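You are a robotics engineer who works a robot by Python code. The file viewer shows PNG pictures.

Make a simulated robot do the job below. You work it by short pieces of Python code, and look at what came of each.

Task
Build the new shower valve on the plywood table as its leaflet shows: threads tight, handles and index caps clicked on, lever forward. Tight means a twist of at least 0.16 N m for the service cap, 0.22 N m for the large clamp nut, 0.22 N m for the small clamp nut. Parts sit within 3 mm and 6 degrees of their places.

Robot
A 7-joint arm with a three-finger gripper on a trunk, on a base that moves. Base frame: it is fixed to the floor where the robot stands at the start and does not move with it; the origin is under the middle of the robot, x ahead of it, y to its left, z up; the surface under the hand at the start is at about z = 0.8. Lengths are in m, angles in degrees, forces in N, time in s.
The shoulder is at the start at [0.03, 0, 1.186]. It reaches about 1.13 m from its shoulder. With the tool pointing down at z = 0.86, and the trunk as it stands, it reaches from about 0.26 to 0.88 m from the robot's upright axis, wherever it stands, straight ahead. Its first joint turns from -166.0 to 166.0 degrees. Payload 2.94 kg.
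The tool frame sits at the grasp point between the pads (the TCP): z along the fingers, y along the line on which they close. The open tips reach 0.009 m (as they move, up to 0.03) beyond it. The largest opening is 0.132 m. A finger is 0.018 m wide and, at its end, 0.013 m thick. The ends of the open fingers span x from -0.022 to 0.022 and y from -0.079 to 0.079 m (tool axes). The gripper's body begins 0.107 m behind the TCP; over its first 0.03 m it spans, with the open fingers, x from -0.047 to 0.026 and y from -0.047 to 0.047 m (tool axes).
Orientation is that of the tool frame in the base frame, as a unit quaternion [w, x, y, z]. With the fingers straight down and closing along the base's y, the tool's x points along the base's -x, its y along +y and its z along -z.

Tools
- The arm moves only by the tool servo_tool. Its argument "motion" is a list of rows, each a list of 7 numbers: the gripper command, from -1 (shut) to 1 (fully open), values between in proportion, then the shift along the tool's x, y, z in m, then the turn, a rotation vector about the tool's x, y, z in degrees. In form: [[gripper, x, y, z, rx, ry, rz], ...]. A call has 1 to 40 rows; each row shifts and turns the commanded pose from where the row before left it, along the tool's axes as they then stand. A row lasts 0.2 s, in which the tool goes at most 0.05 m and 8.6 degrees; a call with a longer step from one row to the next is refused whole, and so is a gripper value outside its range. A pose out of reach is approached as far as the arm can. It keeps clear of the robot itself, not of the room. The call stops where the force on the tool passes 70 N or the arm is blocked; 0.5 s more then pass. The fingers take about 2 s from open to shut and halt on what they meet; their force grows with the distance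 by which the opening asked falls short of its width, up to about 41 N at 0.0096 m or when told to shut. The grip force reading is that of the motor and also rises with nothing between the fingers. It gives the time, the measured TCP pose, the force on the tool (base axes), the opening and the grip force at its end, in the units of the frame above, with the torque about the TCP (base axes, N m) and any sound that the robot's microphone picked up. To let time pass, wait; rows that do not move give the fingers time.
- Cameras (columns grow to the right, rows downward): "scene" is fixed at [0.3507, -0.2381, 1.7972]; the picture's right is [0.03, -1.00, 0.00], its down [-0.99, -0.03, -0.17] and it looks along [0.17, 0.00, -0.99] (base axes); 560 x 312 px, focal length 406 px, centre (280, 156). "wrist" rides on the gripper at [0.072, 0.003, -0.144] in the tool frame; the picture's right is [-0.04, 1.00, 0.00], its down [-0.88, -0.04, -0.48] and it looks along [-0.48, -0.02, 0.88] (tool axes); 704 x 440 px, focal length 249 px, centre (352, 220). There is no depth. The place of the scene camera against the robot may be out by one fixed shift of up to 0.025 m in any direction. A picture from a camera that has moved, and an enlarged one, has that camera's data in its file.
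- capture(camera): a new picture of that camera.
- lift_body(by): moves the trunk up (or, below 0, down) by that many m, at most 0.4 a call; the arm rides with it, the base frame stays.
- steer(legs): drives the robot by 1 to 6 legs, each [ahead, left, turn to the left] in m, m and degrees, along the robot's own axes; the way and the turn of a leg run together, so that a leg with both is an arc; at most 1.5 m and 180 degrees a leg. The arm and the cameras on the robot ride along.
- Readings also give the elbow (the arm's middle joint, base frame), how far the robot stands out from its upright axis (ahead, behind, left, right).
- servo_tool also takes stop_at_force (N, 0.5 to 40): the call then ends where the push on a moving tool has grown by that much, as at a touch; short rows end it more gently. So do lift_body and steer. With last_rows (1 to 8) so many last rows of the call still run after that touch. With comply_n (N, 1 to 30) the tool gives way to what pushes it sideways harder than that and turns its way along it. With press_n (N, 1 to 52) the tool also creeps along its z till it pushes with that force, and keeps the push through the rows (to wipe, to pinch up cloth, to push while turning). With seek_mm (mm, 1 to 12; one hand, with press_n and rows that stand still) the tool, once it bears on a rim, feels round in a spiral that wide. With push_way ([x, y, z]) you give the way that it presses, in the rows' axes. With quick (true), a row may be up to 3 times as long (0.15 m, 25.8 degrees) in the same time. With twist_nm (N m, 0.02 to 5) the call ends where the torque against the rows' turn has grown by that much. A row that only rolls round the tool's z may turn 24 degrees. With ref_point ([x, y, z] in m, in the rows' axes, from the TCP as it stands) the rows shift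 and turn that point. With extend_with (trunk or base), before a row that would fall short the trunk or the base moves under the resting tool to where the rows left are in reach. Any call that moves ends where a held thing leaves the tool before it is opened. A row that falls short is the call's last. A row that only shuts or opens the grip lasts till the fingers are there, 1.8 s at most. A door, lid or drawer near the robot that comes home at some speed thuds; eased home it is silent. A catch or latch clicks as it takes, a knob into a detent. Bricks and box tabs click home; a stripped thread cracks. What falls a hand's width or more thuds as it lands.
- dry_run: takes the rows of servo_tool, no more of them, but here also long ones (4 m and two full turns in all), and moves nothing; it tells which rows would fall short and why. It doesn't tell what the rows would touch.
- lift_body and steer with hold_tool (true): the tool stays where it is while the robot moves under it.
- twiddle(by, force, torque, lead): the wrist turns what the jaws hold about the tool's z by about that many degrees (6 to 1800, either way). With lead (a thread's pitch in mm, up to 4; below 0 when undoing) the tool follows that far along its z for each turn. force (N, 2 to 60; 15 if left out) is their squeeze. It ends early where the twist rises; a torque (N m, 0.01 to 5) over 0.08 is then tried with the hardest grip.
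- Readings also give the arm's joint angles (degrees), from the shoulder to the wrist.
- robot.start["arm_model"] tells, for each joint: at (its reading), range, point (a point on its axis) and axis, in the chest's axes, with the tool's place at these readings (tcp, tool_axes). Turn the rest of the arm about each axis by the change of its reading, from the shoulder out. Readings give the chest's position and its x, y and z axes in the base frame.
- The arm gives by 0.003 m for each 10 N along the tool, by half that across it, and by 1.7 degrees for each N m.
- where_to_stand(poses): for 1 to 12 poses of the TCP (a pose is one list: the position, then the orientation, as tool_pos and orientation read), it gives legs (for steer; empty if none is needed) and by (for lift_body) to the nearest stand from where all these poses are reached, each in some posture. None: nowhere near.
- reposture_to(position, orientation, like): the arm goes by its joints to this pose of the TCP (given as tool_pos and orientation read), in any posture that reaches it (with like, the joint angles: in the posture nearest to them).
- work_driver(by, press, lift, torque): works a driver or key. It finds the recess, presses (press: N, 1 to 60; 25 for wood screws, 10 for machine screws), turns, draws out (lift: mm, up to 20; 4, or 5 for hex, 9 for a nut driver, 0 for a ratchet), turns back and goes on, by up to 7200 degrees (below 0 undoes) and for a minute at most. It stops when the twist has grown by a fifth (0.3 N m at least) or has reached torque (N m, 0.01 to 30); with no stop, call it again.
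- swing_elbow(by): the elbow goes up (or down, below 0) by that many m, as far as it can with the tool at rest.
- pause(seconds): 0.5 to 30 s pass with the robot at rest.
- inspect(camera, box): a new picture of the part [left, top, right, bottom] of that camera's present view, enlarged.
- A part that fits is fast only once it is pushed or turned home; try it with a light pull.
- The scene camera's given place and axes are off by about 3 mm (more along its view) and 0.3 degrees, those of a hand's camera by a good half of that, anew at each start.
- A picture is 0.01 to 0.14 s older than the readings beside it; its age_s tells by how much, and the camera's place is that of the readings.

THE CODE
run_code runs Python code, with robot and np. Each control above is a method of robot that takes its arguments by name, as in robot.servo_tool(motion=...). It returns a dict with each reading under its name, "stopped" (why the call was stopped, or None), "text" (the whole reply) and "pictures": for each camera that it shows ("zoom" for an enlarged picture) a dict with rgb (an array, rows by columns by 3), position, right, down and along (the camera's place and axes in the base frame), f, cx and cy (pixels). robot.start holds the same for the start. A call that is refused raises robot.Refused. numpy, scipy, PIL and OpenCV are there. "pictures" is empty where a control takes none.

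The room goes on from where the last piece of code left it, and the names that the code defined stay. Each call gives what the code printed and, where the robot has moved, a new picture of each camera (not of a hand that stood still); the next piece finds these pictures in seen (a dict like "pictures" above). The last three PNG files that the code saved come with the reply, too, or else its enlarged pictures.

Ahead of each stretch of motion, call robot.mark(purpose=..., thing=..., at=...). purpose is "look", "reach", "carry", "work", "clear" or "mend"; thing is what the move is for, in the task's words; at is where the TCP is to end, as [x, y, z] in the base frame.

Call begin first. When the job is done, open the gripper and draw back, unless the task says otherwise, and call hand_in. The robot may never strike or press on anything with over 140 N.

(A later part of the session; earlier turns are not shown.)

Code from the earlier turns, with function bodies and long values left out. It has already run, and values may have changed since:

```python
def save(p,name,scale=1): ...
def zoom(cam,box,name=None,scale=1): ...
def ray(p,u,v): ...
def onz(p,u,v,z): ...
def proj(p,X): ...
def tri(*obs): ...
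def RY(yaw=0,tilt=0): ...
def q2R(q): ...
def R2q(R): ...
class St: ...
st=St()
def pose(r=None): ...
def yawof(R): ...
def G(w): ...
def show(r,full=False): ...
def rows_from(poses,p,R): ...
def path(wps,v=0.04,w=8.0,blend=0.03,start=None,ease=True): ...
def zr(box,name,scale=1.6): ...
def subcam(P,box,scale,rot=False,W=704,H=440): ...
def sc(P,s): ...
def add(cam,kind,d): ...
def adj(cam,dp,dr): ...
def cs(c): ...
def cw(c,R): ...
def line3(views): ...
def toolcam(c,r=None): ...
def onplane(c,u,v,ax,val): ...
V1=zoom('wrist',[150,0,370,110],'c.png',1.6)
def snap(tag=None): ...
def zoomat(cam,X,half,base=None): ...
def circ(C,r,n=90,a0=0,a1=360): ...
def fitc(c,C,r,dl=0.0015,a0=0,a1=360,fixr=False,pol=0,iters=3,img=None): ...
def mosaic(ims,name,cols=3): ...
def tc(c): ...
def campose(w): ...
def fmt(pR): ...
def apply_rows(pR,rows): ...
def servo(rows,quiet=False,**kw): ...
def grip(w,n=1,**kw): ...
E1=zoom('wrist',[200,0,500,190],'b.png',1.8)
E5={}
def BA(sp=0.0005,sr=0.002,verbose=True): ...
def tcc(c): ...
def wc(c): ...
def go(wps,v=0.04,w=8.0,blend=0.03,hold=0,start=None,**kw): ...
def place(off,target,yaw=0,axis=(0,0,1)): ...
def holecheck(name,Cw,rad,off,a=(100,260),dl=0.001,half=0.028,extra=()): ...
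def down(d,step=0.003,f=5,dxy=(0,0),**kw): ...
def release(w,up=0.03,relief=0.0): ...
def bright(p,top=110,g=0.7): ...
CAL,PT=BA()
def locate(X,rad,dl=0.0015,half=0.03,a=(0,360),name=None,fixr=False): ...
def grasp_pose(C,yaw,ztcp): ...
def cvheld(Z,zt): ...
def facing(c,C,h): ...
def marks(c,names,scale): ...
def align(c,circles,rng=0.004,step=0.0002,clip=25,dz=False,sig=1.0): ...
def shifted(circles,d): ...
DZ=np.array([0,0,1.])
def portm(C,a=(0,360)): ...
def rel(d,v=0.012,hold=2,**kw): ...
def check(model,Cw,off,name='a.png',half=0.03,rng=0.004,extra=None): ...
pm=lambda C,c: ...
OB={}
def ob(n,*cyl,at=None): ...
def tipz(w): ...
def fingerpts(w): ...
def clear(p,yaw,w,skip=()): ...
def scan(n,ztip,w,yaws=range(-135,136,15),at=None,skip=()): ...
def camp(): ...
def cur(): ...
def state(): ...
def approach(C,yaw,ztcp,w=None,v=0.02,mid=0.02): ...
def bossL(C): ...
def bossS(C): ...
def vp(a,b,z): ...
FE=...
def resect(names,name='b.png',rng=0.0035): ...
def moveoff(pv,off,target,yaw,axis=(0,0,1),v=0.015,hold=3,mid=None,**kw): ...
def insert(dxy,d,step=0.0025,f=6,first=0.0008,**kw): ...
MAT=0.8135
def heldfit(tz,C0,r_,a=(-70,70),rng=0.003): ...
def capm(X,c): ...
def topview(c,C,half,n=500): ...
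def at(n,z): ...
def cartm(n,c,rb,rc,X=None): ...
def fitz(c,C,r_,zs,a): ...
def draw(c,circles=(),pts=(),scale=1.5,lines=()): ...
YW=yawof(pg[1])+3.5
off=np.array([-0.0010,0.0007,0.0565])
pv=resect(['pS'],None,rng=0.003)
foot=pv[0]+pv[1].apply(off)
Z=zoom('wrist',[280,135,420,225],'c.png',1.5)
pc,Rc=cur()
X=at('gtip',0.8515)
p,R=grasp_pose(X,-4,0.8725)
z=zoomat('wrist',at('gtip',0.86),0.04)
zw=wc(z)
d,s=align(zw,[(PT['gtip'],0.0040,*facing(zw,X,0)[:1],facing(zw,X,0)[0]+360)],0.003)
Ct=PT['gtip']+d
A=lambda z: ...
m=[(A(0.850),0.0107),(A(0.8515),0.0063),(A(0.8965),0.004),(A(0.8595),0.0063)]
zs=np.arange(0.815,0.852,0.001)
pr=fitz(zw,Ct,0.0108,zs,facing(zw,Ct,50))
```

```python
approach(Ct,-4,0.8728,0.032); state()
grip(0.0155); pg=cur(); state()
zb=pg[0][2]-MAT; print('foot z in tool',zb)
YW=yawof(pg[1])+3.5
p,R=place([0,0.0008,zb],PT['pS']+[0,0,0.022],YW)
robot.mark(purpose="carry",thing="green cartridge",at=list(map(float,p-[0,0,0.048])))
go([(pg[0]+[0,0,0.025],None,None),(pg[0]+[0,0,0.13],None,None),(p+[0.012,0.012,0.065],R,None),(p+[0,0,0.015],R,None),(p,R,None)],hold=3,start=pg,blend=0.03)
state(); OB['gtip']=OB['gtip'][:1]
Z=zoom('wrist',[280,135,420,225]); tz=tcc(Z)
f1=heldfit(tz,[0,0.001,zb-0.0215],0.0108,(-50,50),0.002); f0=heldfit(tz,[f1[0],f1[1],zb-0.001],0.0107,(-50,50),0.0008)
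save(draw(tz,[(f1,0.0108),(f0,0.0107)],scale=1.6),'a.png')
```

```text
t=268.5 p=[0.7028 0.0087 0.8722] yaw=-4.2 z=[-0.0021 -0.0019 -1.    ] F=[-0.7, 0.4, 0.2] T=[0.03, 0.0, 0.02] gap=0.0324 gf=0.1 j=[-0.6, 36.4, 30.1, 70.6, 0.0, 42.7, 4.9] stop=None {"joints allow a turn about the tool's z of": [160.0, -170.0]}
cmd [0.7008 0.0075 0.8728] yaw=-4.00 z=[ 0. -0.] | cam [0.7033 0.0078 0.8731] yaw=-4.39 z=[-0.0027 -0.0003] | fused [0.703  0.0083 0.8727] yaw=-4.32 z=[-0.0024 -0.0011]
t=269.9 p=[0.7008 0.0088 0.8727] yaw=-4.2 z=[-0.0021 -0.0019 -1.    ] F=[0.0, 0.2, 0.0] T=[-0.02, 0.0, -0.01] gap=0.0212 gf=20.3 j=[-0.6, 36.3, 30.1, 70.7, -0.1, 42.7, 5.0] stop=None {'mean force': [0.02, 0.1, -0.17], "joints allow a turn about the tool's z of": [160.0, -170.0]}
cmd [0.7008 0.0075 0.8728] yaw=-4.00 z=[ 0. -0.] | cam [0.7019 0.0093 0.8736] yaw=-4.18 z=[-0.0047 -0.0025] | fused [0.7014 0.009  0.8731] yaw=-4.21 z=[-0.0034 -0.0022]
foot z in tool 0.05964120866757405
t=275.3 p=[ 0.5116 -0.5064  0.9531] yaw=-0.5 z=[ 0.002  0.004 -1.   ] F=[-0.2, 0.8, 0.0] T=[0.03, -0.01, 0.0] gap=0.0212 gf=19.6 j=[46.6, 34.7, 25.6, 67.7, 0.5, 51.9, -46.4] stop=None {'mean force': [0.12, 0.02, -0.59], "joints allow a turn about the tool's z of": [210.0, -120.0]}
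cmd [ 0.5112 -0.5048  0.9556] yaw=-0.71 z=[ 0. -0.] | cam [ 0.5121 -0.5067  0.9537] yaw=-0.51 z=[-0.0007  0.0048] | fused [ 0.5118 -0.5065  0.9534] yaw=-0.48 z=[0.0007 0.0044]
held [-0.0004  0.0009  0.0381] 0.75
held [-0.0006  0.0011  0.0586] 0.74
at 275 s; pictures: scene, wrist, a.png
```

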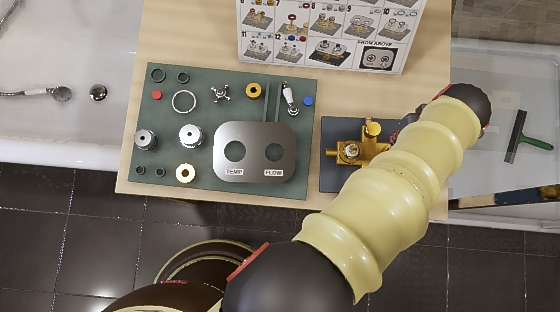

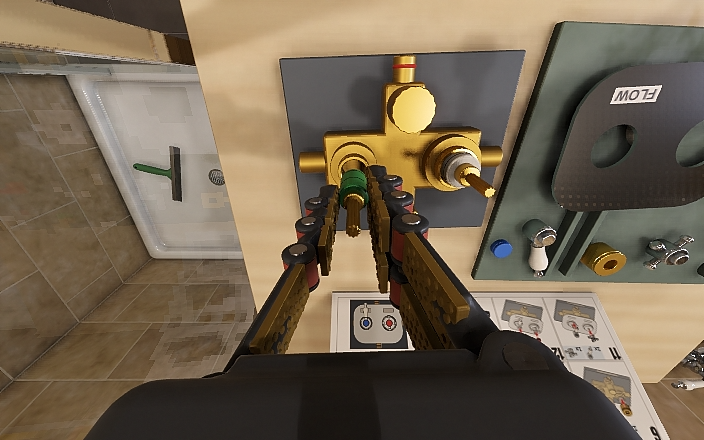

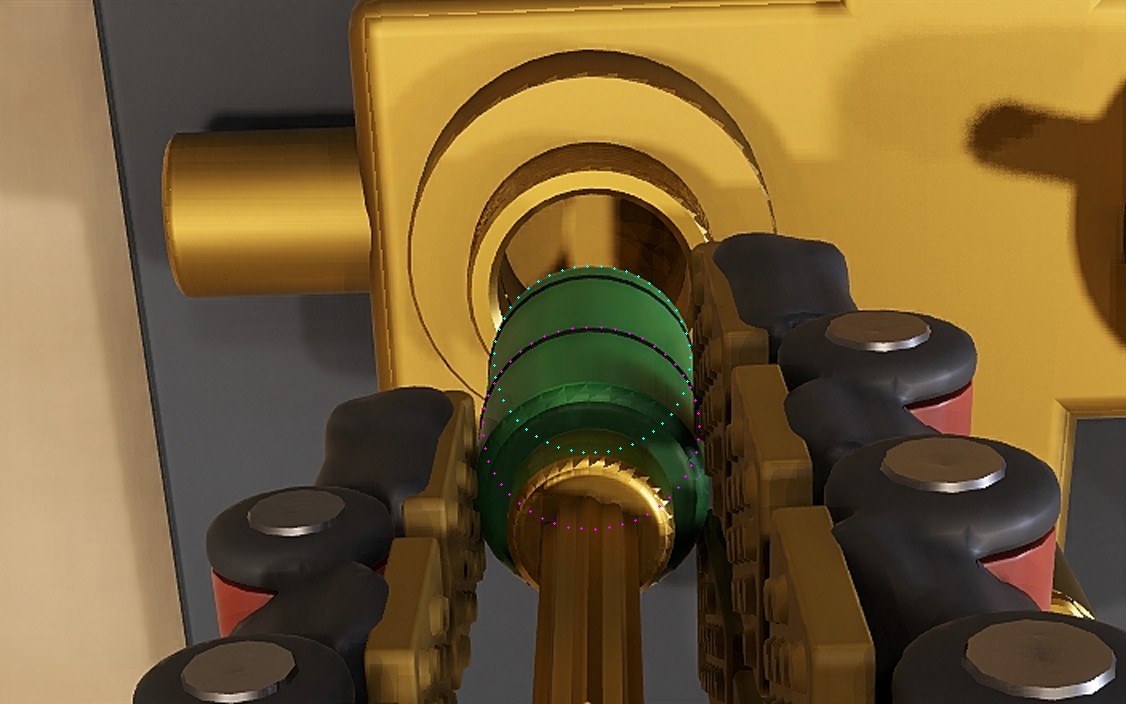

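```python
Zs=zoom('wrist',[294,195,414,270]); ts=tcc(Zs); tip=heldfit(ts,[-0.0004,0.0006,zb-0.0833+0.0008],0.0042,(0,360),0.003); save(draw(ts,[(tip,0.0042)],scale=1),'d.png')
off=np.array([-0.0005,0.0011,0.0596]); ax=(off-tip)/np.linalg.norm(off-tip); print('axis',ax)
PT['tN']=PT['pN']+[0,0,0.0213];PT['tF']=PT['pF']+[0,0,0.0213]
FE['tN']=lambda c:[(PT['tN'],0.0164)];FE['tF']=lambda c:[(PT['tF'],0.0164)]
st.arc=95
pv=resect(['pSa','pLa','tN'],'c.png',rng=0.002); foot=pv[0]+pv[1].apply(off); print('delta',PT['pS']-foot)
moveoff(pv,off,PT['pS']+[0,0,0.003],YW,axis=ax*[0.5,1,1],v=0.007,mid=0.008)
st.arc=60
pv=resect(['pSa','pLa','tN'],'b.png',rng=0.002); foot=pv[0]+pv[1].apply(off); print('delta',PT['pS']-foot)
Z=zoom('wrist',[280,135,420,225]); save(draw(st.fix(Z),[*bossS(PT['pS']),(foot,0.0107)],scale=1.6),'a.png')
```

```text
held [-0.0007  0.0002 -0.0229] 0.5
axis [0.0023 0.0114 0.9999]
   pSa [ 0.0004 -0.0009] 0.75
   pLa [ 0.0004 -0.001 ] 0.53
   tN [ 0.0007 -0.0004] 0.65
  corr [-0.0006  0.0004  0.0005  0.0009 -0.0003  0.0015] res 2.0 tool [ 0.5115 -0.506   0.9543] yaw=-0.42 z=[-0.0004  0.0056]
delta [-0.0008  0.0006 -0.0207]
t=276.8 p=[ 0.5111 -0.5042  0.9366] yaw=-1.1 z=[ 0.0019 -0.01   -0.9999] F=[0.1, -0.1, 0.1] T=[0.02, -0.01, 0.01] gap=0.0212 gf=19.6 j=[46.3, 35.0, 26.6, 68.3, -0.3, 49.3, -45.0] stop=None {'mean force': [0.1, -0.02, -0.37], "joints allow a turn about the tool's z of": [210.0, -120.0]}
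   pSa [ 0.0001 -0.0001] 0.77
   pLa [0.0017 0.0022] 0.55
   tN [ 0.0007 -0.    ] 0.7
  corr [-0.0003  0.0005 -0.0022 -0.0021  0.0007  0.0006] res 7.1 tool [ 0.5106 -0.5037  0.933 ] yaw=-1.02 z=[-0.0019 -0.0129]
delta [ 0.0002 -0.0006  0.0006]
at 277 s; pictures: scene, wrist, c.png, b.png, a.png
```

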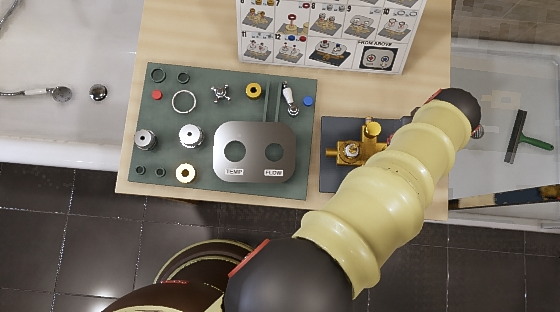

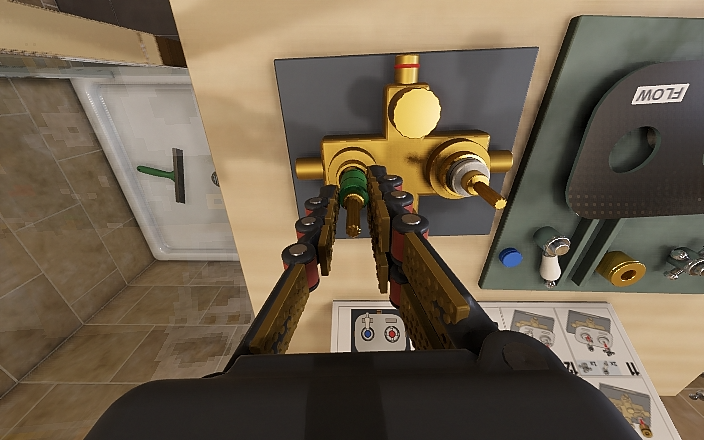

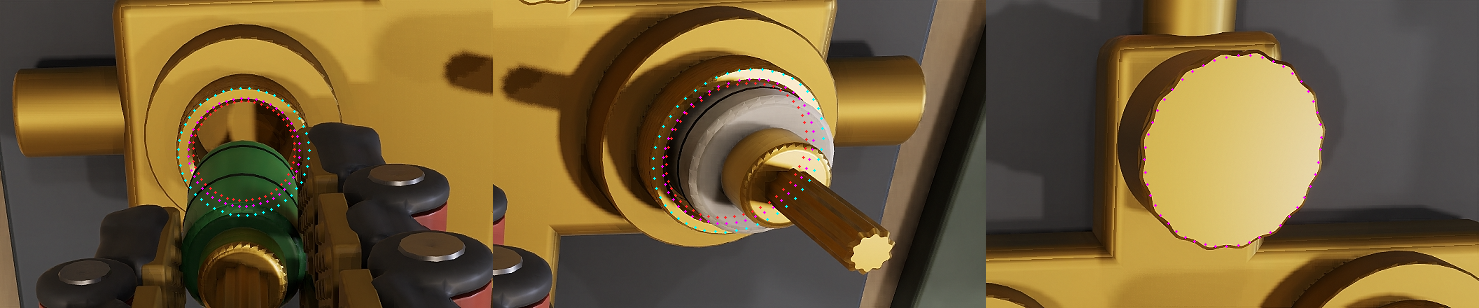

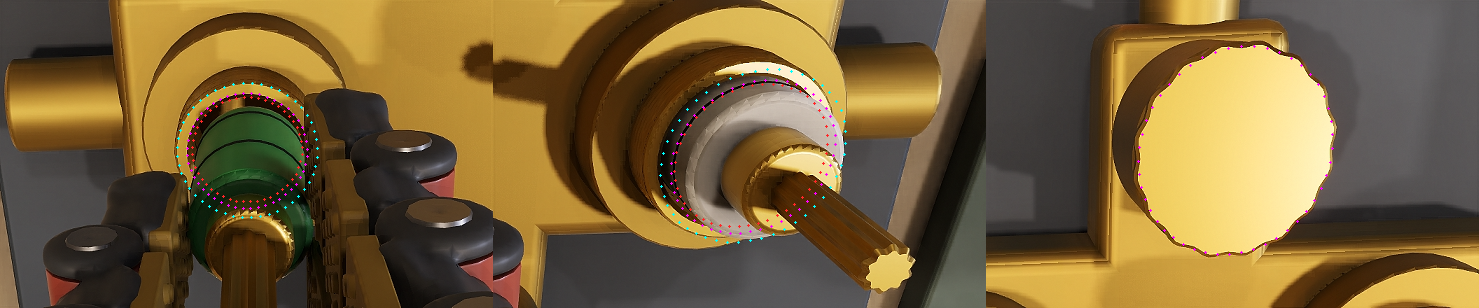

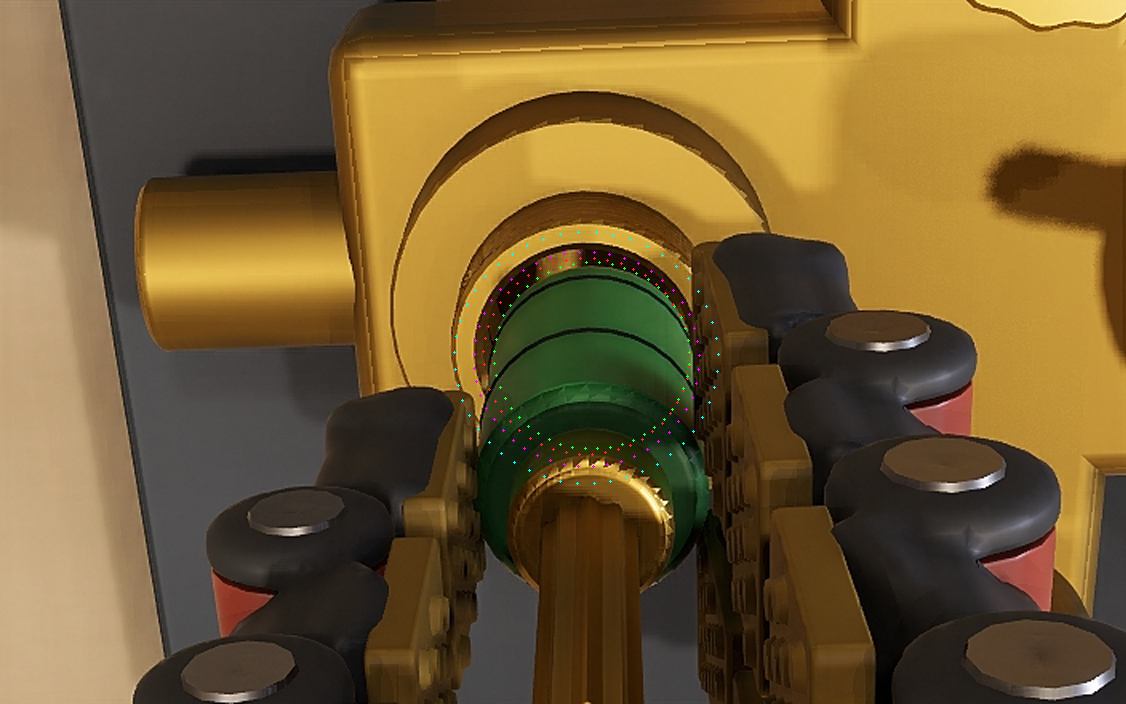

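```python
pv=resect(['pSa'],'b.png',rng=0.002); foot=pv[0]+pv[1].apply(off); dl=PT['pS']-foot; print('delta',dl)
if np.linalg.norm(dl[:2])<0.0015:
    insert(dl[:2]*0.8,0.031,step=0.003,f=8,first=0.001)
    pv=resect(['tN'],None,rng=0.003); foot=pv[0]+pv[1].apply(off); print('foot',foot,'delta',PT['pS']-foot)
    Z=zoom('wrist',[280,135,420,225],'a.png',1.6)
```

```text
pSa [ 0.0001 -0.0001] 0.79
  corr [-0.      0.0001 -0.      0.      0.      0.    ] res 0.0 tool [ 0.5109 -0.5038  0.9351] yaw=-1.06 z=[-0.0013 -0.0108]
delta [-0.0002 -0.0006 -0.0015]
t=279.3 p=[ 0.5105 -0.5046  0.9067] yaw=-1.1 z=[ 0.0019 -0.01   -0.9999] F=[-0.9, 1.4, 6.1] T=[0.06, 0.05, 0.03] gap=0.0212 gf=19.4 j=[46.4, 37.3, 27.3, 67.4, -0.4, 47.2, -45.1] stop=None {"joints allow a turn about the tool's z of": [210.0, -120.0]}
   tN [0.0005 0.0003] 0.61
  corr [-0.0005 -0.0002 -0.0001 -0.0001  0.0002  0.    ] res 0.0 tool [ 0.5105 -0.5053  0.9069] yaw=-0.99 z=[-0.0015 -0.0106]
foot [ 0.511  -0.5048  0.8473] delta [0.0002 0.0008 0.0267]
at 279 s; pictures: scene, wrist, b.png, a.png
```

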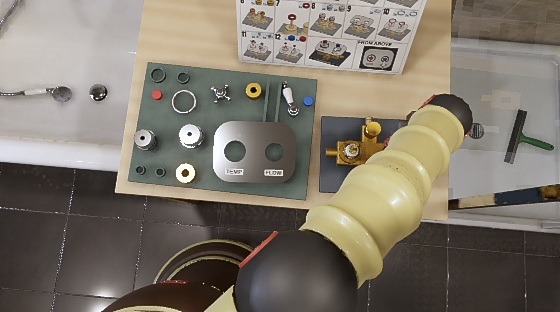

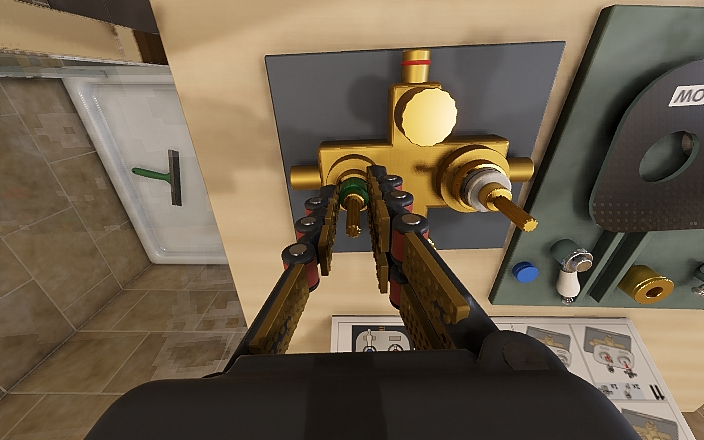

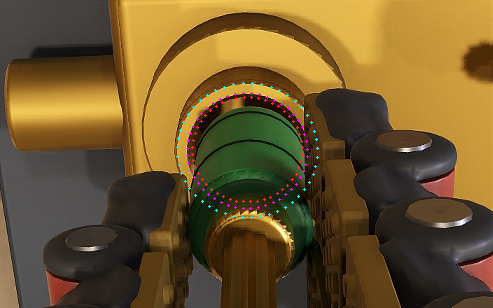

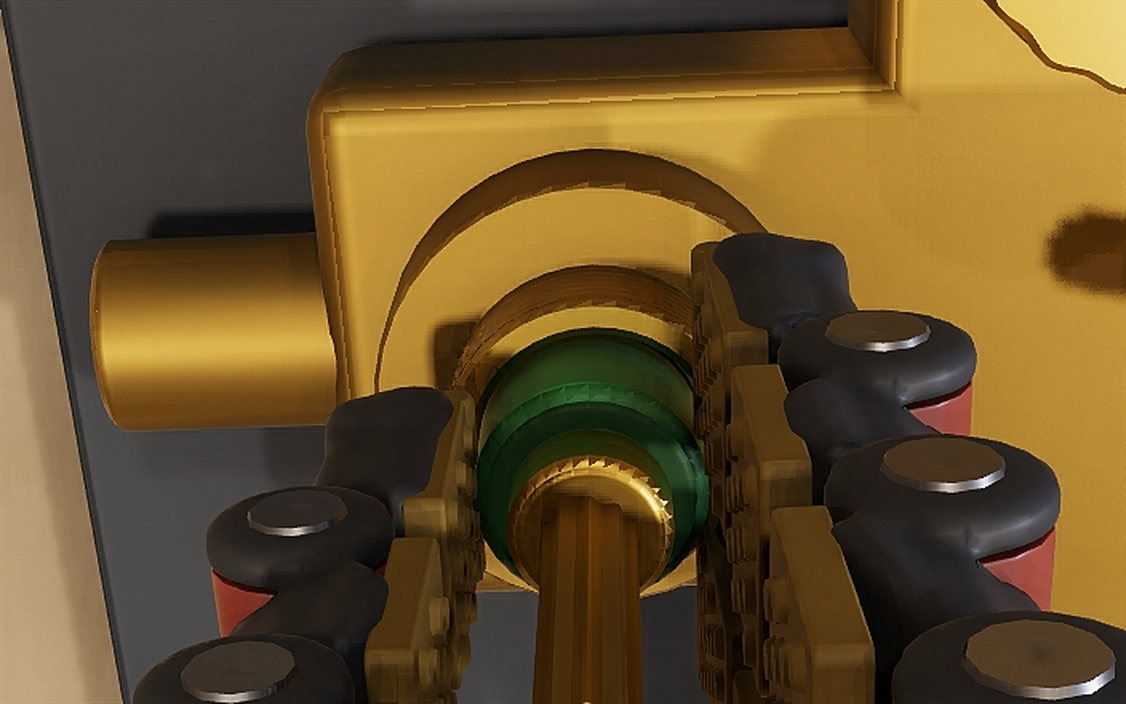

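```python
scan('nutL',0.826,0.056,range(0,121,15)); scan('nutS',0.826,0.048,range(-45,136,15))
robot.mark(purpose="clear",thing="green cartridge",at=[0.511,-0.504,0.99])
release(0.032,relief=0.0015)
pc,Rc=cur()
X=PT['nutL']; p,R=grasp_pose(X,60,0.855)
robot.mark(purpose="reach",thing="large clamp nut",at=list(map(float,p)))
go([(pc+[0,0,0.105],Rc,None),([0.49,-0.33,1.0],RY(20),G(0.05)),(p+[0,-0.03,0.10],R,G(0.056)),(p+[0,0,0.07],R,None),(p+[0,0,0.045],R,None)],hold=3)
state()
z=zoomat('wrist',X,0.04); zw=wc(z)
d,s=align(zw,[(X,0.0099),(X,0.0215)],0.003); C=X+d; print(C,s)
C1,r1_,q=fitc(zw,C,0.0215,0.001); print(C1,r1_,q); C0,r0_,q=fitc(zw,C,0.0099,0.0006); print(C0,r0_,q)
C2,r2_,q=fitc(zw,[C[0],C[1],MAT+0.0005],0.0222,0.001,*facing(zw,X,70)); print(C2,r2_,q)
save(draw(zw,[(C1,r1_),(C0,r0_),(C2,r2_)],scale=1.6),'a.png')
zoom('scene',[340,110,410,190],'b.png',2);
```

```text
nutL [(0, 0.0132, 'holder2'), (15, 0.0105, 'holder2'), (30, 0.0077, 'holder2'), (45, 0.0142, 'holder2'), (60, 0.0143, 'slvL'), (75, 0.0132, 'slvL'), (90, 0.0136, 'slvL'), (105, 0.0137, 'slvL'), (120, 0.0201, 'slvL')]
nutS [(-45, 0.0027, 'rails'), (-30, -0.0019, 'rails'), (-15, -0.0033, 'rails'), (0, -0.0037, 'rails'), (15, -0.0032, 'rails'), (30, -0.0031, 'rails'), (45, -0.0, 'rails'), (60, 0.0054, 'rails'), (75, 0.0147, 'rails'), (90, 0.0134, 'rails'), (105, 0.0052, 'rails'), (120, -0.0015, 'rails'), (135, -0.0032, 'rails')]
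t=280.6 p=[ 0.5115 -0.505   0.9041] yaw=-1.0 z=[ 0.0099 -0.0101 -0.9999] F=[0.5, 0.7, 0.8] T=[0.01, -0.03, -0.02] gap=0.0323 gf=0.1 j=[46.5, 37.2, 27.5, 67.6, 0.1, 46.7, -45.5] stop=None {"joints allow a turn about the tool's z of": [210.0, -120.0]}
t=286.0 p=[ 0.4568 -0.0188  0.8997] yaw=60.0 z=[-0.0039 -0.0092 -0.9999] F=[-0.1, 0.4, 0.4] T=[0.02, 0.02, 0.02] gap=0.0552 gf=0.1 j=[2.3, 4.8, 43.8, 106.8, -1.0, 24.6, -61.4] stop=None {'mean force': [-0.02, -0.17, -0.27], "joints allow a turn about the tool's z of": [230.0, -110.0]}
cmd [ 0.457  -0.0174  0.9   ] yaw=60.00 z=[0. 0.] | cam [ 0.4551 -0.0193  0.8997] yaw=60.07 z=[-0.0053 -0.0107] | fused [ 0.4559 -0.0191  0.8997] yaw=60.03 z=[-0.0046 -0.0099]
[ 0.4557 -0.0172  0.8399] 0.3738282357317131
[ 0.4549 -0.0174  0.8399] 0.022240516805461165 0.85
[ 0.4547 -0.0175  0.8399] 0.009958861464027403 1.0
[ 0.4548 -0.0188  0.814 ] 0.02174402605640419 0.8083333333333333
at 286 s; pictures: scene, wrist, a.png, b.png
```

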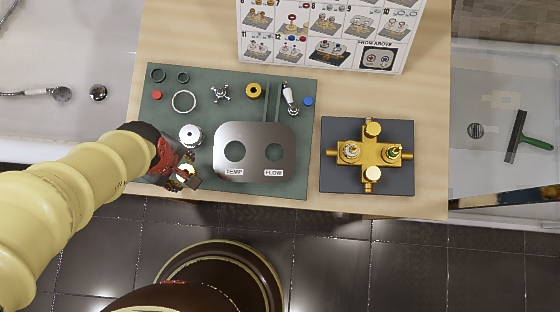

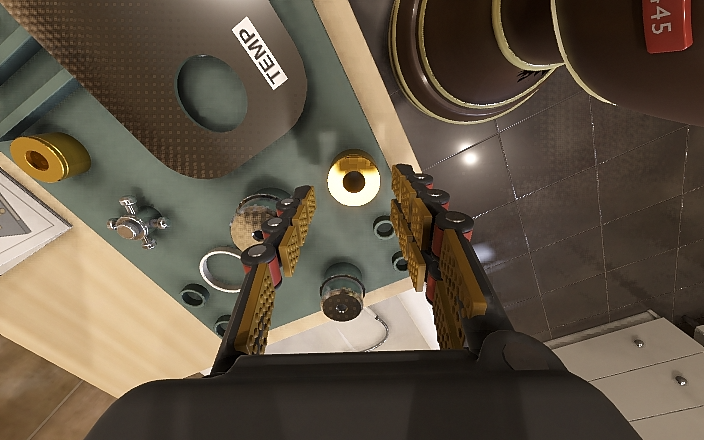

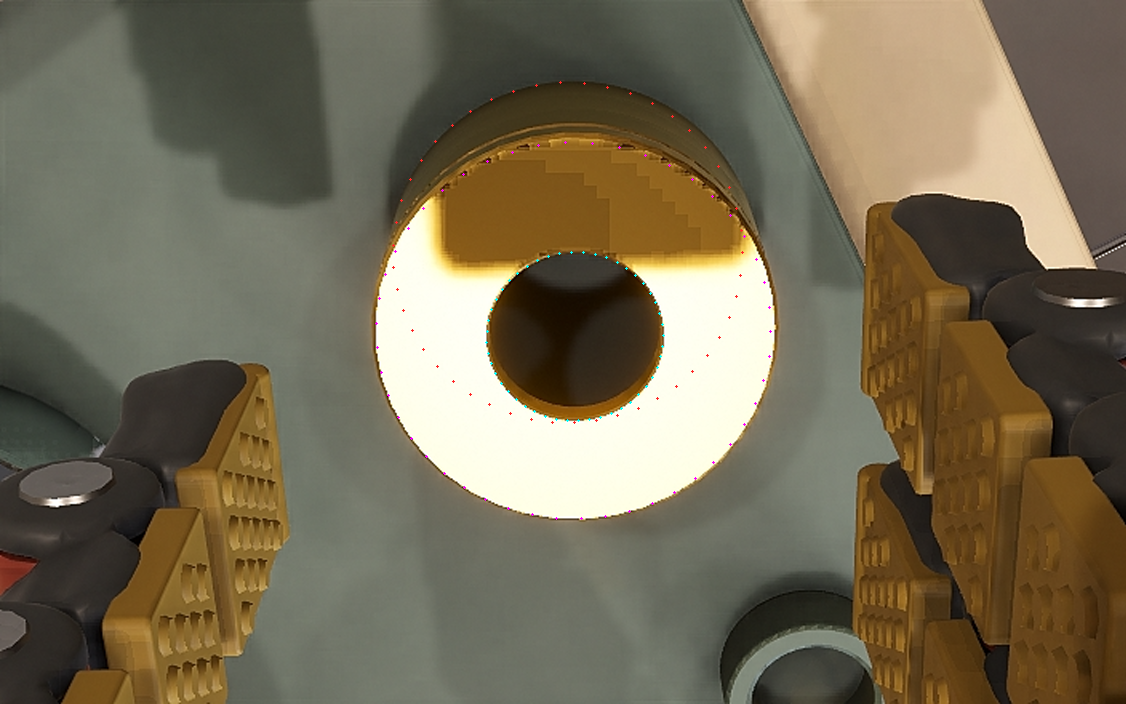

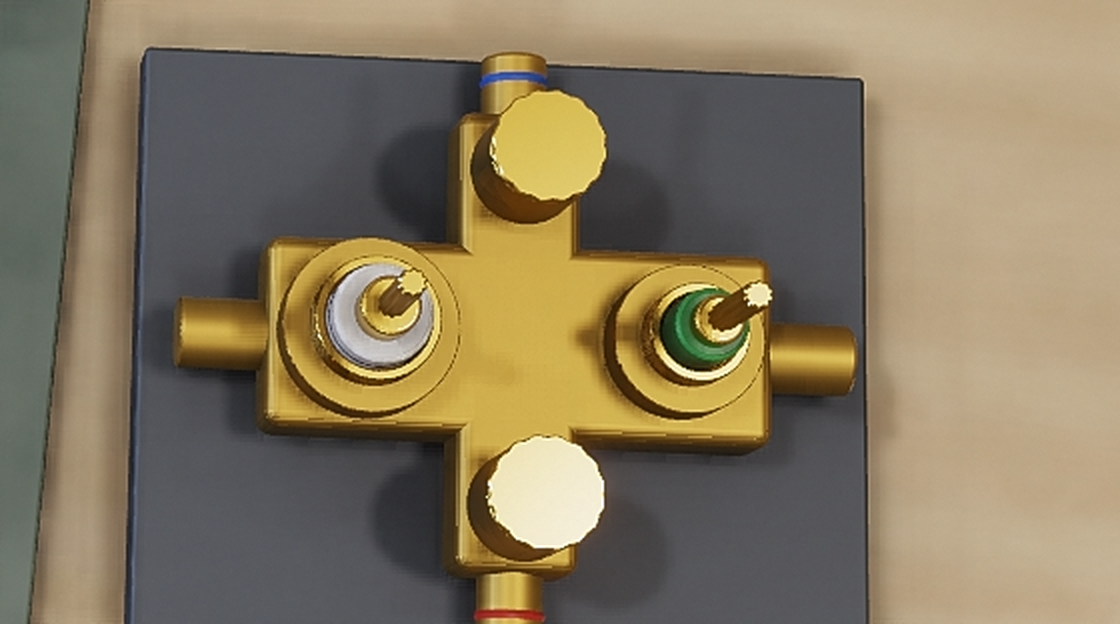

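```python
approach(C0,60,0.855,0.054); state()
grip(0.0385); pg=cur(); state()
zb=pg[0][2]-MAT; print('foot z in tool',zb)
p,R=place([0,0.0008,zb],np.r_[PT['pL'][:2],0.942],121)
robot.mark(purpose="carry",thing="large clamp nut",at=list(map(float,p-[0,0,0.075])))
go([(pg[0]+[0,0,0.10],None,None),(p+[-0.01,0.06,0.012],R,None),(p,R,None)],hold=3,start=pg)
state(); OB.pop('nutL')
Z=zoom('wrist',[270,130,430,230]); tz=tcc(Z)
t1=heldfit(tz,[0,0.001,zb-0.0264],0.00996,(0,360)); f1=heldfit(tz,[t1[0],t1[1],zb-0.001],0.0226,(-60,60),0.0015)
save(draw(tz,[(f1,0.0226),(t1,0.00996)],scale=1.6),'a.png')
```

```text
t=287.4 p=[ 0.4566 -0.0162  0.8535] yaw=60.0 z=[ 0.0032  0.0065 -1.    ] F=[-1.2, -1.4, 0.4] T=[-0.02, 0.0, -0.01] gap=0.0535 gf=0.0 j=[2.5, 9.3, 46.7, 104.5, 1.2, 19.1, -63.7] stop=None {"joints allow a turn about the tool's z of": [230.0, -110.0]}
cmd [ 0.4563 -0.0176  0.855 ] yaw=60.00 z=[-0.  0.] | cam [ 0.456  -0.0159  0.8536] yaw=60.11 z=[0.0026 0.0032] | fused [ 0.4563 -0.016   0.8535] yaw=60.06 z=[0.0029 0.0048]
t=288.4 p=[ 0.4568 -0.0166  0.854 ] yaw=60.1 z=[ 0.0015  0.0055 -1.    ] F=[-0.5, -0.7, 0.1] T=[-0.03, 0.05, -0.01] gap=0.045 gf=24.6 j=[2.5, 9.2, 46.6, 104.5, 1.1, 19.3, -63.6] stop=None {'mean force': [-0.42, 0.11, -0.09], "joints allow a turn about the tool's z of": [230.0, -110.0]}
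cmd [ 0.4563 -0.0176  0.855 ] yaw=60.00 z=[-0.  0.] | cam [ 0.4572 -0.017   0.8552] yaw=60.05 z=[0.0002 0.0046] | fused [ 0.457  -0.0168  0.8546] yaw=60.07 z=[0.0008 0.005 ]
foot z in tool 0.04109418245669283
t=292.7 p=[ 0.5133 -0.4073  0.9827] yaw=120.8 z=[-0.0008  0.0027 -1.    ] F=[-0.1, 0.6, -1.1] T=[-0.03, 0.0, 0.01] gap=0.045 gf=24.6 j=[40.2, 23.1, 29.4, 79.2, 0.2, 48.1, -161.3] stop=None {'mean force': [0.13, -0.03, -1.24], "joints allow a turn about the tool's z of": [330.0, -10.0]}
cmd [ 0.5139 -0.4076  0.9831] yaw=121.00 z=[-0. -0.] | cam [ 0.5133 -0.4066  0.9831] yaw=120.86 z=[ 0.0007 -0.0004] | fused [ 0.5133 -0.4069  0.9829] yaw=120.84 z=[-0.      0.0012]
held [0.0005 0.0007 0.0147] 0.96
held [0.001  0.0007 0.0401] 0.8
at 293 s; pictures: scene, wrist, a.png
```

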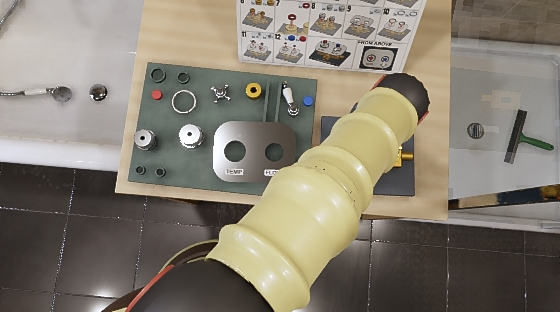

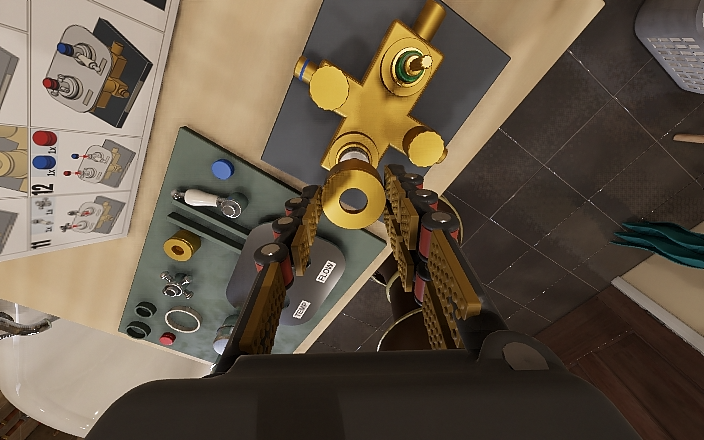

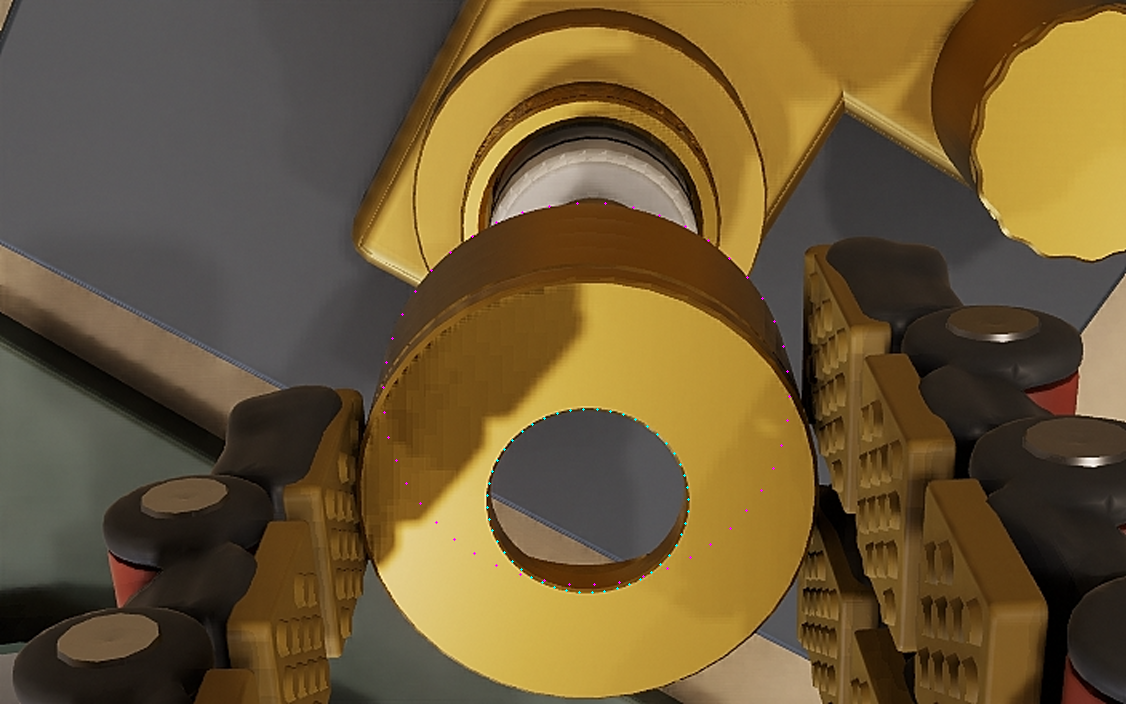

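```python
off=np.array([0.0007,0.0007,0.0408])
st.arc=70
pv=resect(['pLa','pSa','tN','tF'],'c.png',rng=0.002); foot=pv[0]+pv[1].apply(off); print('delta',PT['pL']-foot)
# landmarks from the stored early views and this one
for n in('pL','pS'):
    obs=[]
    for cam,kind in((E5[n],'w5'),(E1,'w5'),(V1,'w1')):
        c=st.ba(cam,kind); 
        C,r_,q=fitc(c,PT[n]-0.012*DZ,{'pL':0.0275,'pS':0.0235}[n],0.0015); print(n,kind,C-PT[n],round(r_,4),round(q,2))
    z=zoomat('wrist',PT[n],0.035); c=st.fix(z); C,r_,q=fitc(c,PT[n]-0.012*DZ,{'pL':0.0275,'pS':0.0235}[n],0.0015,*facing(c,PT[n],95)); print(n,'now',C-PT[n],round(r_,4),round(q,2))
    save(draw(c,[(C,r_)],scale=1.2),'d.png' if n=='pL' else 'e.png')
```

```text
pLa [-0.0006 -0.0006] 0.79
   pSa [-0.0008 -0.0004] 0.7
   tN [-0.0012 -0.0003] 0.7
   tF [-0.0008 -0.0004] 0.6
  corr [ 0.0006  0.0003 -0.0002  0.0004 -0.0007  0.0008] res 1.9 tool [ 0.514  -0.4062  0.9828] yaw=120.91 z=[ 0.0013 -0.    ]
delta [-0.0006 -0.0008 -0.068 ]
pL w5 [ 0.0001 -0.0001 -0.012 ] 0.0264 0.97
pL w5 [ 0.0002 -0.     -0.012 ] 0.0265 0.91
pL w1 [-0.0007  0.     -0.012 ] 0.0272 0.45
pL now [ 0.0001 -0.     -0.012 ] 0.0265 1.0
pS w5 [-0.0001  0.0001 -0.012 ] 0.0224 0.95
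pS w5 [-0.0003  0.0001 -0.012 ] 0.0227 0.75
pS w1 [-0.0002  0.0002 -0.012 ] 0.0226 0.67
pS now [-0.0001 -0.0001 -0.012 ] 0.0225 0.97
at 293 s; pictures: c.png, d.png, e.png
```

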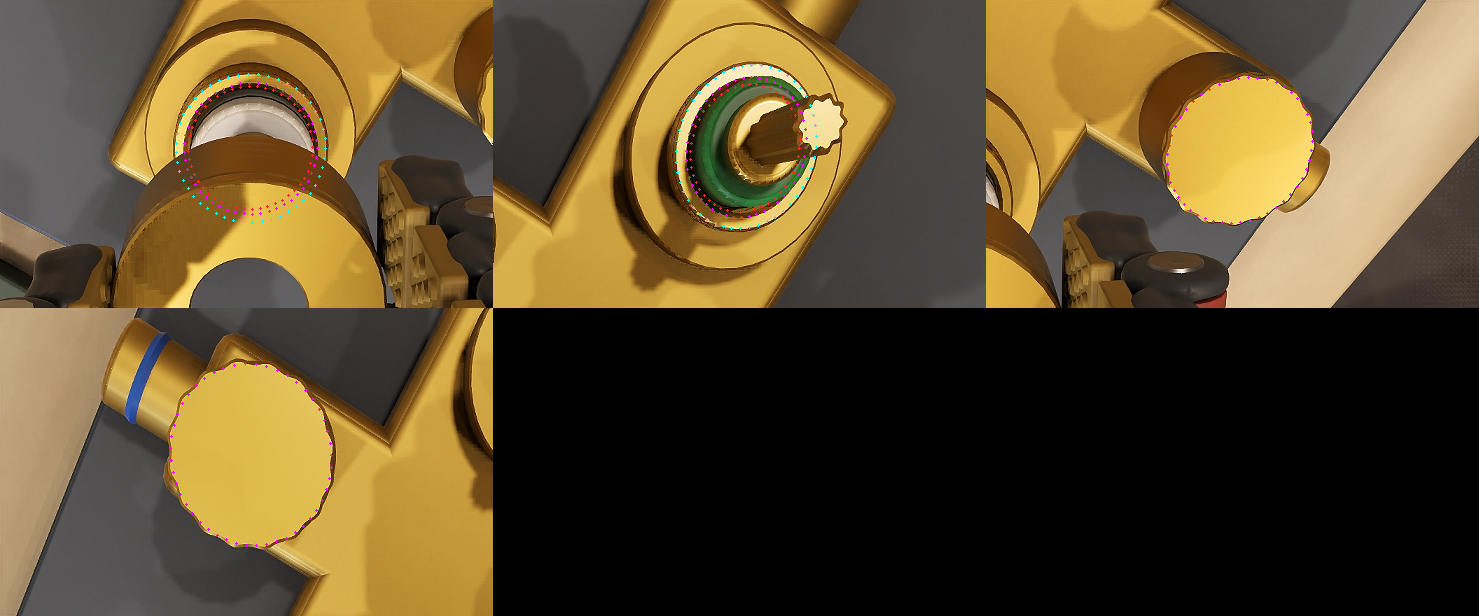

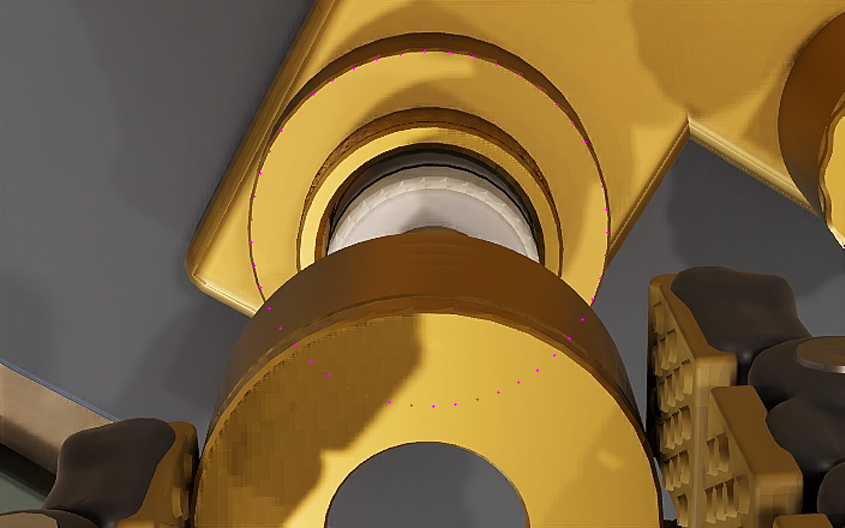

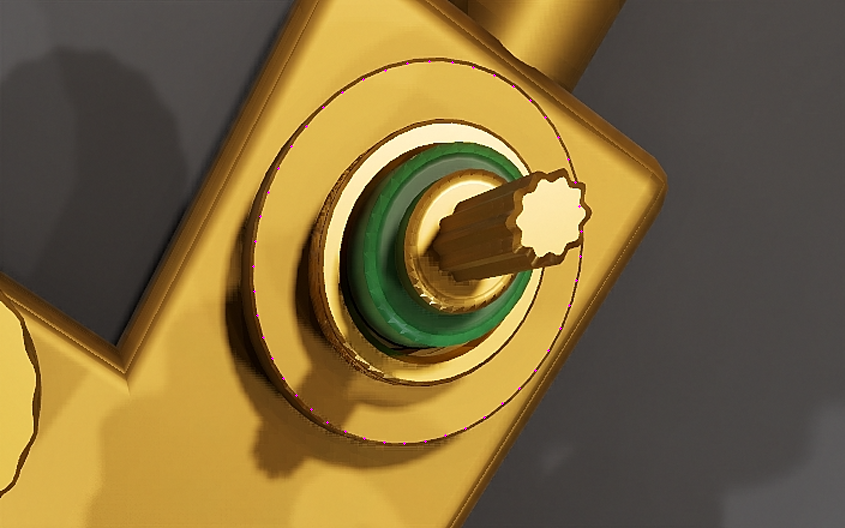

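```python
FE['cL']=lambda c:[(PT['pL']-0.012*DZ,0.0265,*facing(c,PT['pL'],st.arc))]
FE['cS']=lambda c:[(PT['pS']-0.012*DZ,0.0225,*facing(c,PT['pS'],st.arc2))]
moveoff(pv,off,PT['pL']+[0,0,0.004],121,v=0.015,mid=0.05)
st.arc=45; st.arc2=120
pv=resect(['cL','cS','tN','tF'],'b.png',rng=0.002); foot=pv[0]+pv[1].apply(off); dl=PT['pL']-foot; print('delta',dl)
Z=zoom('wrist',[270,130,430,230]); save(draw(st.fix(Z),[(PT['pL']-0.012*DZ,0.0265),(foot,0.0226),(np.r_[PT['pL'][:2],0.9307],0.004)],scale=1.6),'a.png')
```

```text
t=294.7 p=[ 0.5117 -0.4068  0.9193] yaw=120.8 z=[-0.0008  0.0027 -1.    ] F=[0.1, -0.5, -1.3] T=[0.03, 0.02, 0.02] gap=0.045 gf=24.6 j=[40.3, 27.3, 31.8, 78.3, 0.3, 42.4, -161.4] stop=None {'mean force': [0.07, -0.19, -1.62], "joints allow a turn about the tool's z of": [330.0, -10.0]}
   cL [-0.0011 -0.0006] 0.8
   cS [-0.0013 -0.0005] 0.94
   tN [-0.0016 -0.0003] 0.65
   tF [-0.0012 -0.0004] 0.53
  corr [ 0.0012  0.0003 -0.0004  0.0008 -0.0005  0.0005] res 2.2 tool [ 0.5128 -0.4065  0.918 ] yaw=120.84 z=[0.0011 0.0013]
delta [ 0.0006 -0.0006 -0.0032]
at 295 s; pictures: scene, wrist, b.png, a.png
```

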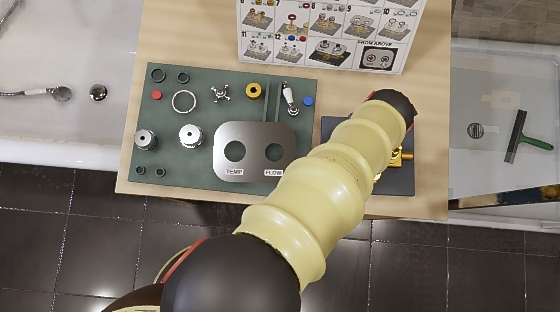

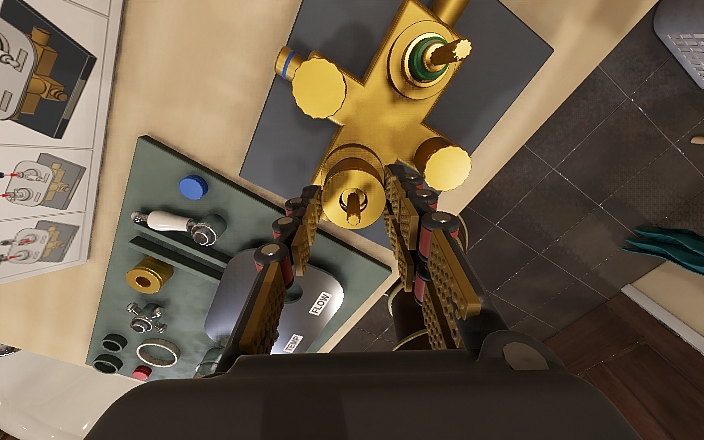

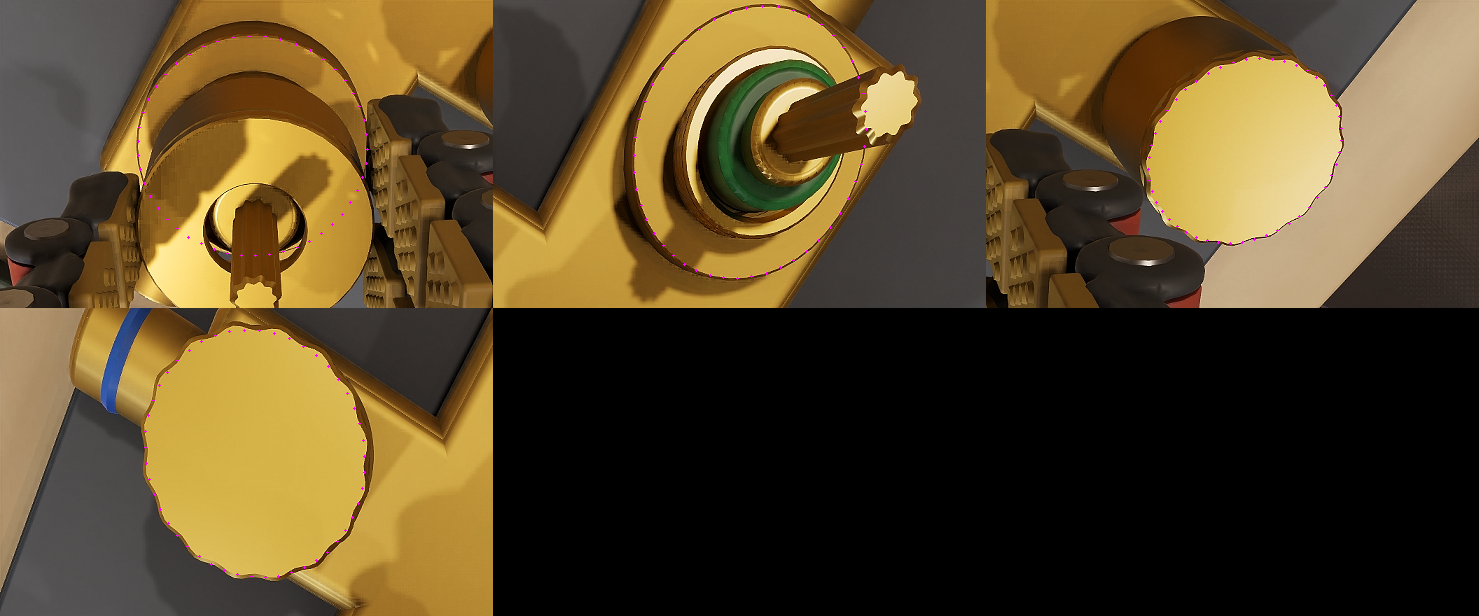

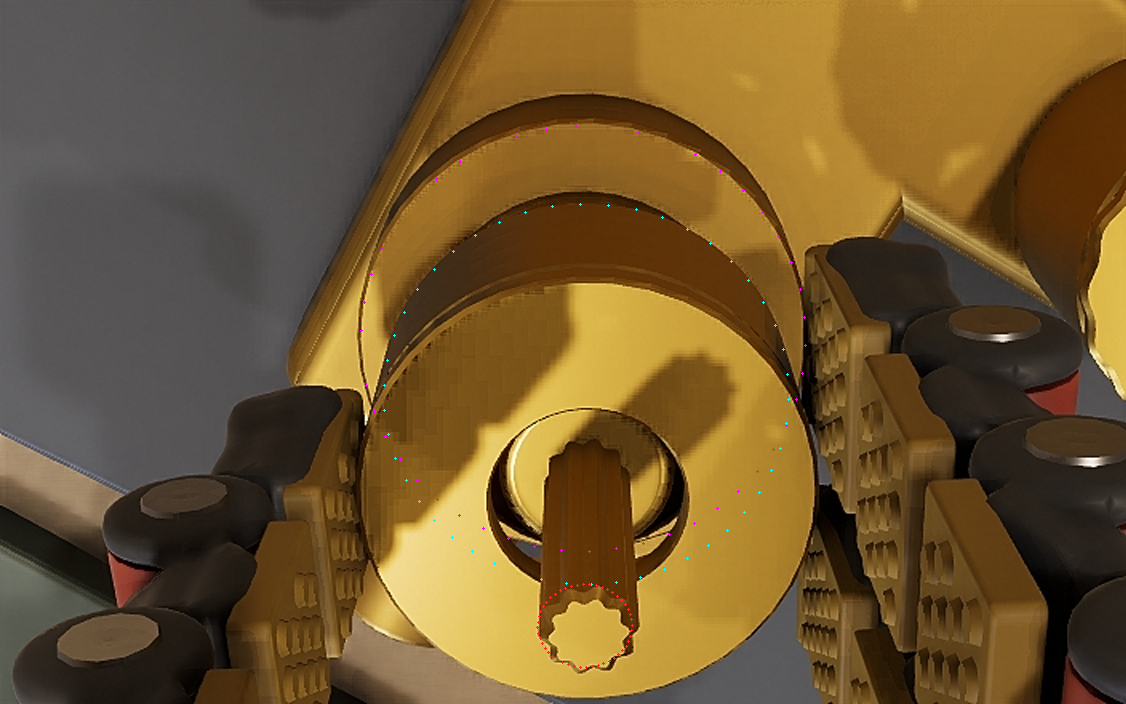

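```python
insert(dl[:2]*0.7,0.0145,step=0.002,f=6,first=0.0005)
pv=resect(['cS','tN','tF'],None,rng=0.002); foot=pv[0]+pv[1].apply(off); print('foot',foot,'delta',PT['pL']-foot)
Z=zoom('wrist',[270,130,430,230],'a.png',1.6)
print(robot.dry_run(motion=[[st.g,0,0,0,0,0,16]]*20)['text'])
```

```text
t=296.9 p=[ 0.5133 -0.4084  0.9097] yaw=120.8 z=[-0.0008  0.0027 -1.    ] F=[-1.0, 0.7, 0.8] T=[-0.02, 0.0, 0.01] gap=0.045 gf=25.3 j=[40.3, 28.2, 32.1, 77.8, 0.2, 41.8, -161.4] stop=stopped in row 8: the force on the tool changed by as much as was asked; the commanded pose now lies on the row's line, as far along as the tool got {"joints allow a turn about the tool's z of": [330.0, -10.0], 'stopped in row 8': "the force on the tool changed by as much as was asked; the commanded pose now lies on the row's line, as far along as the tool got"}
   cS [ 0.0009 -0.0019] 0.8
   tN [ 0.0003 -0.0018] 0.65
   tF [ 0.001  -0.0015] 0.44
  corr [-0.0009  0.0016 -0.0011  0.0003  0.0004 -0.0026] res 0.5 tool [ 0.5137 -0.4075  0.909 ] yaw=120.78 z=[0.0028 0.0001]
foot [ 0.5136 -0.4084  0.8682] delta [-0.0004  0.0004  0.0058]
every row is in reach
at 297 s; pictures: scene, wrist, a.png
```

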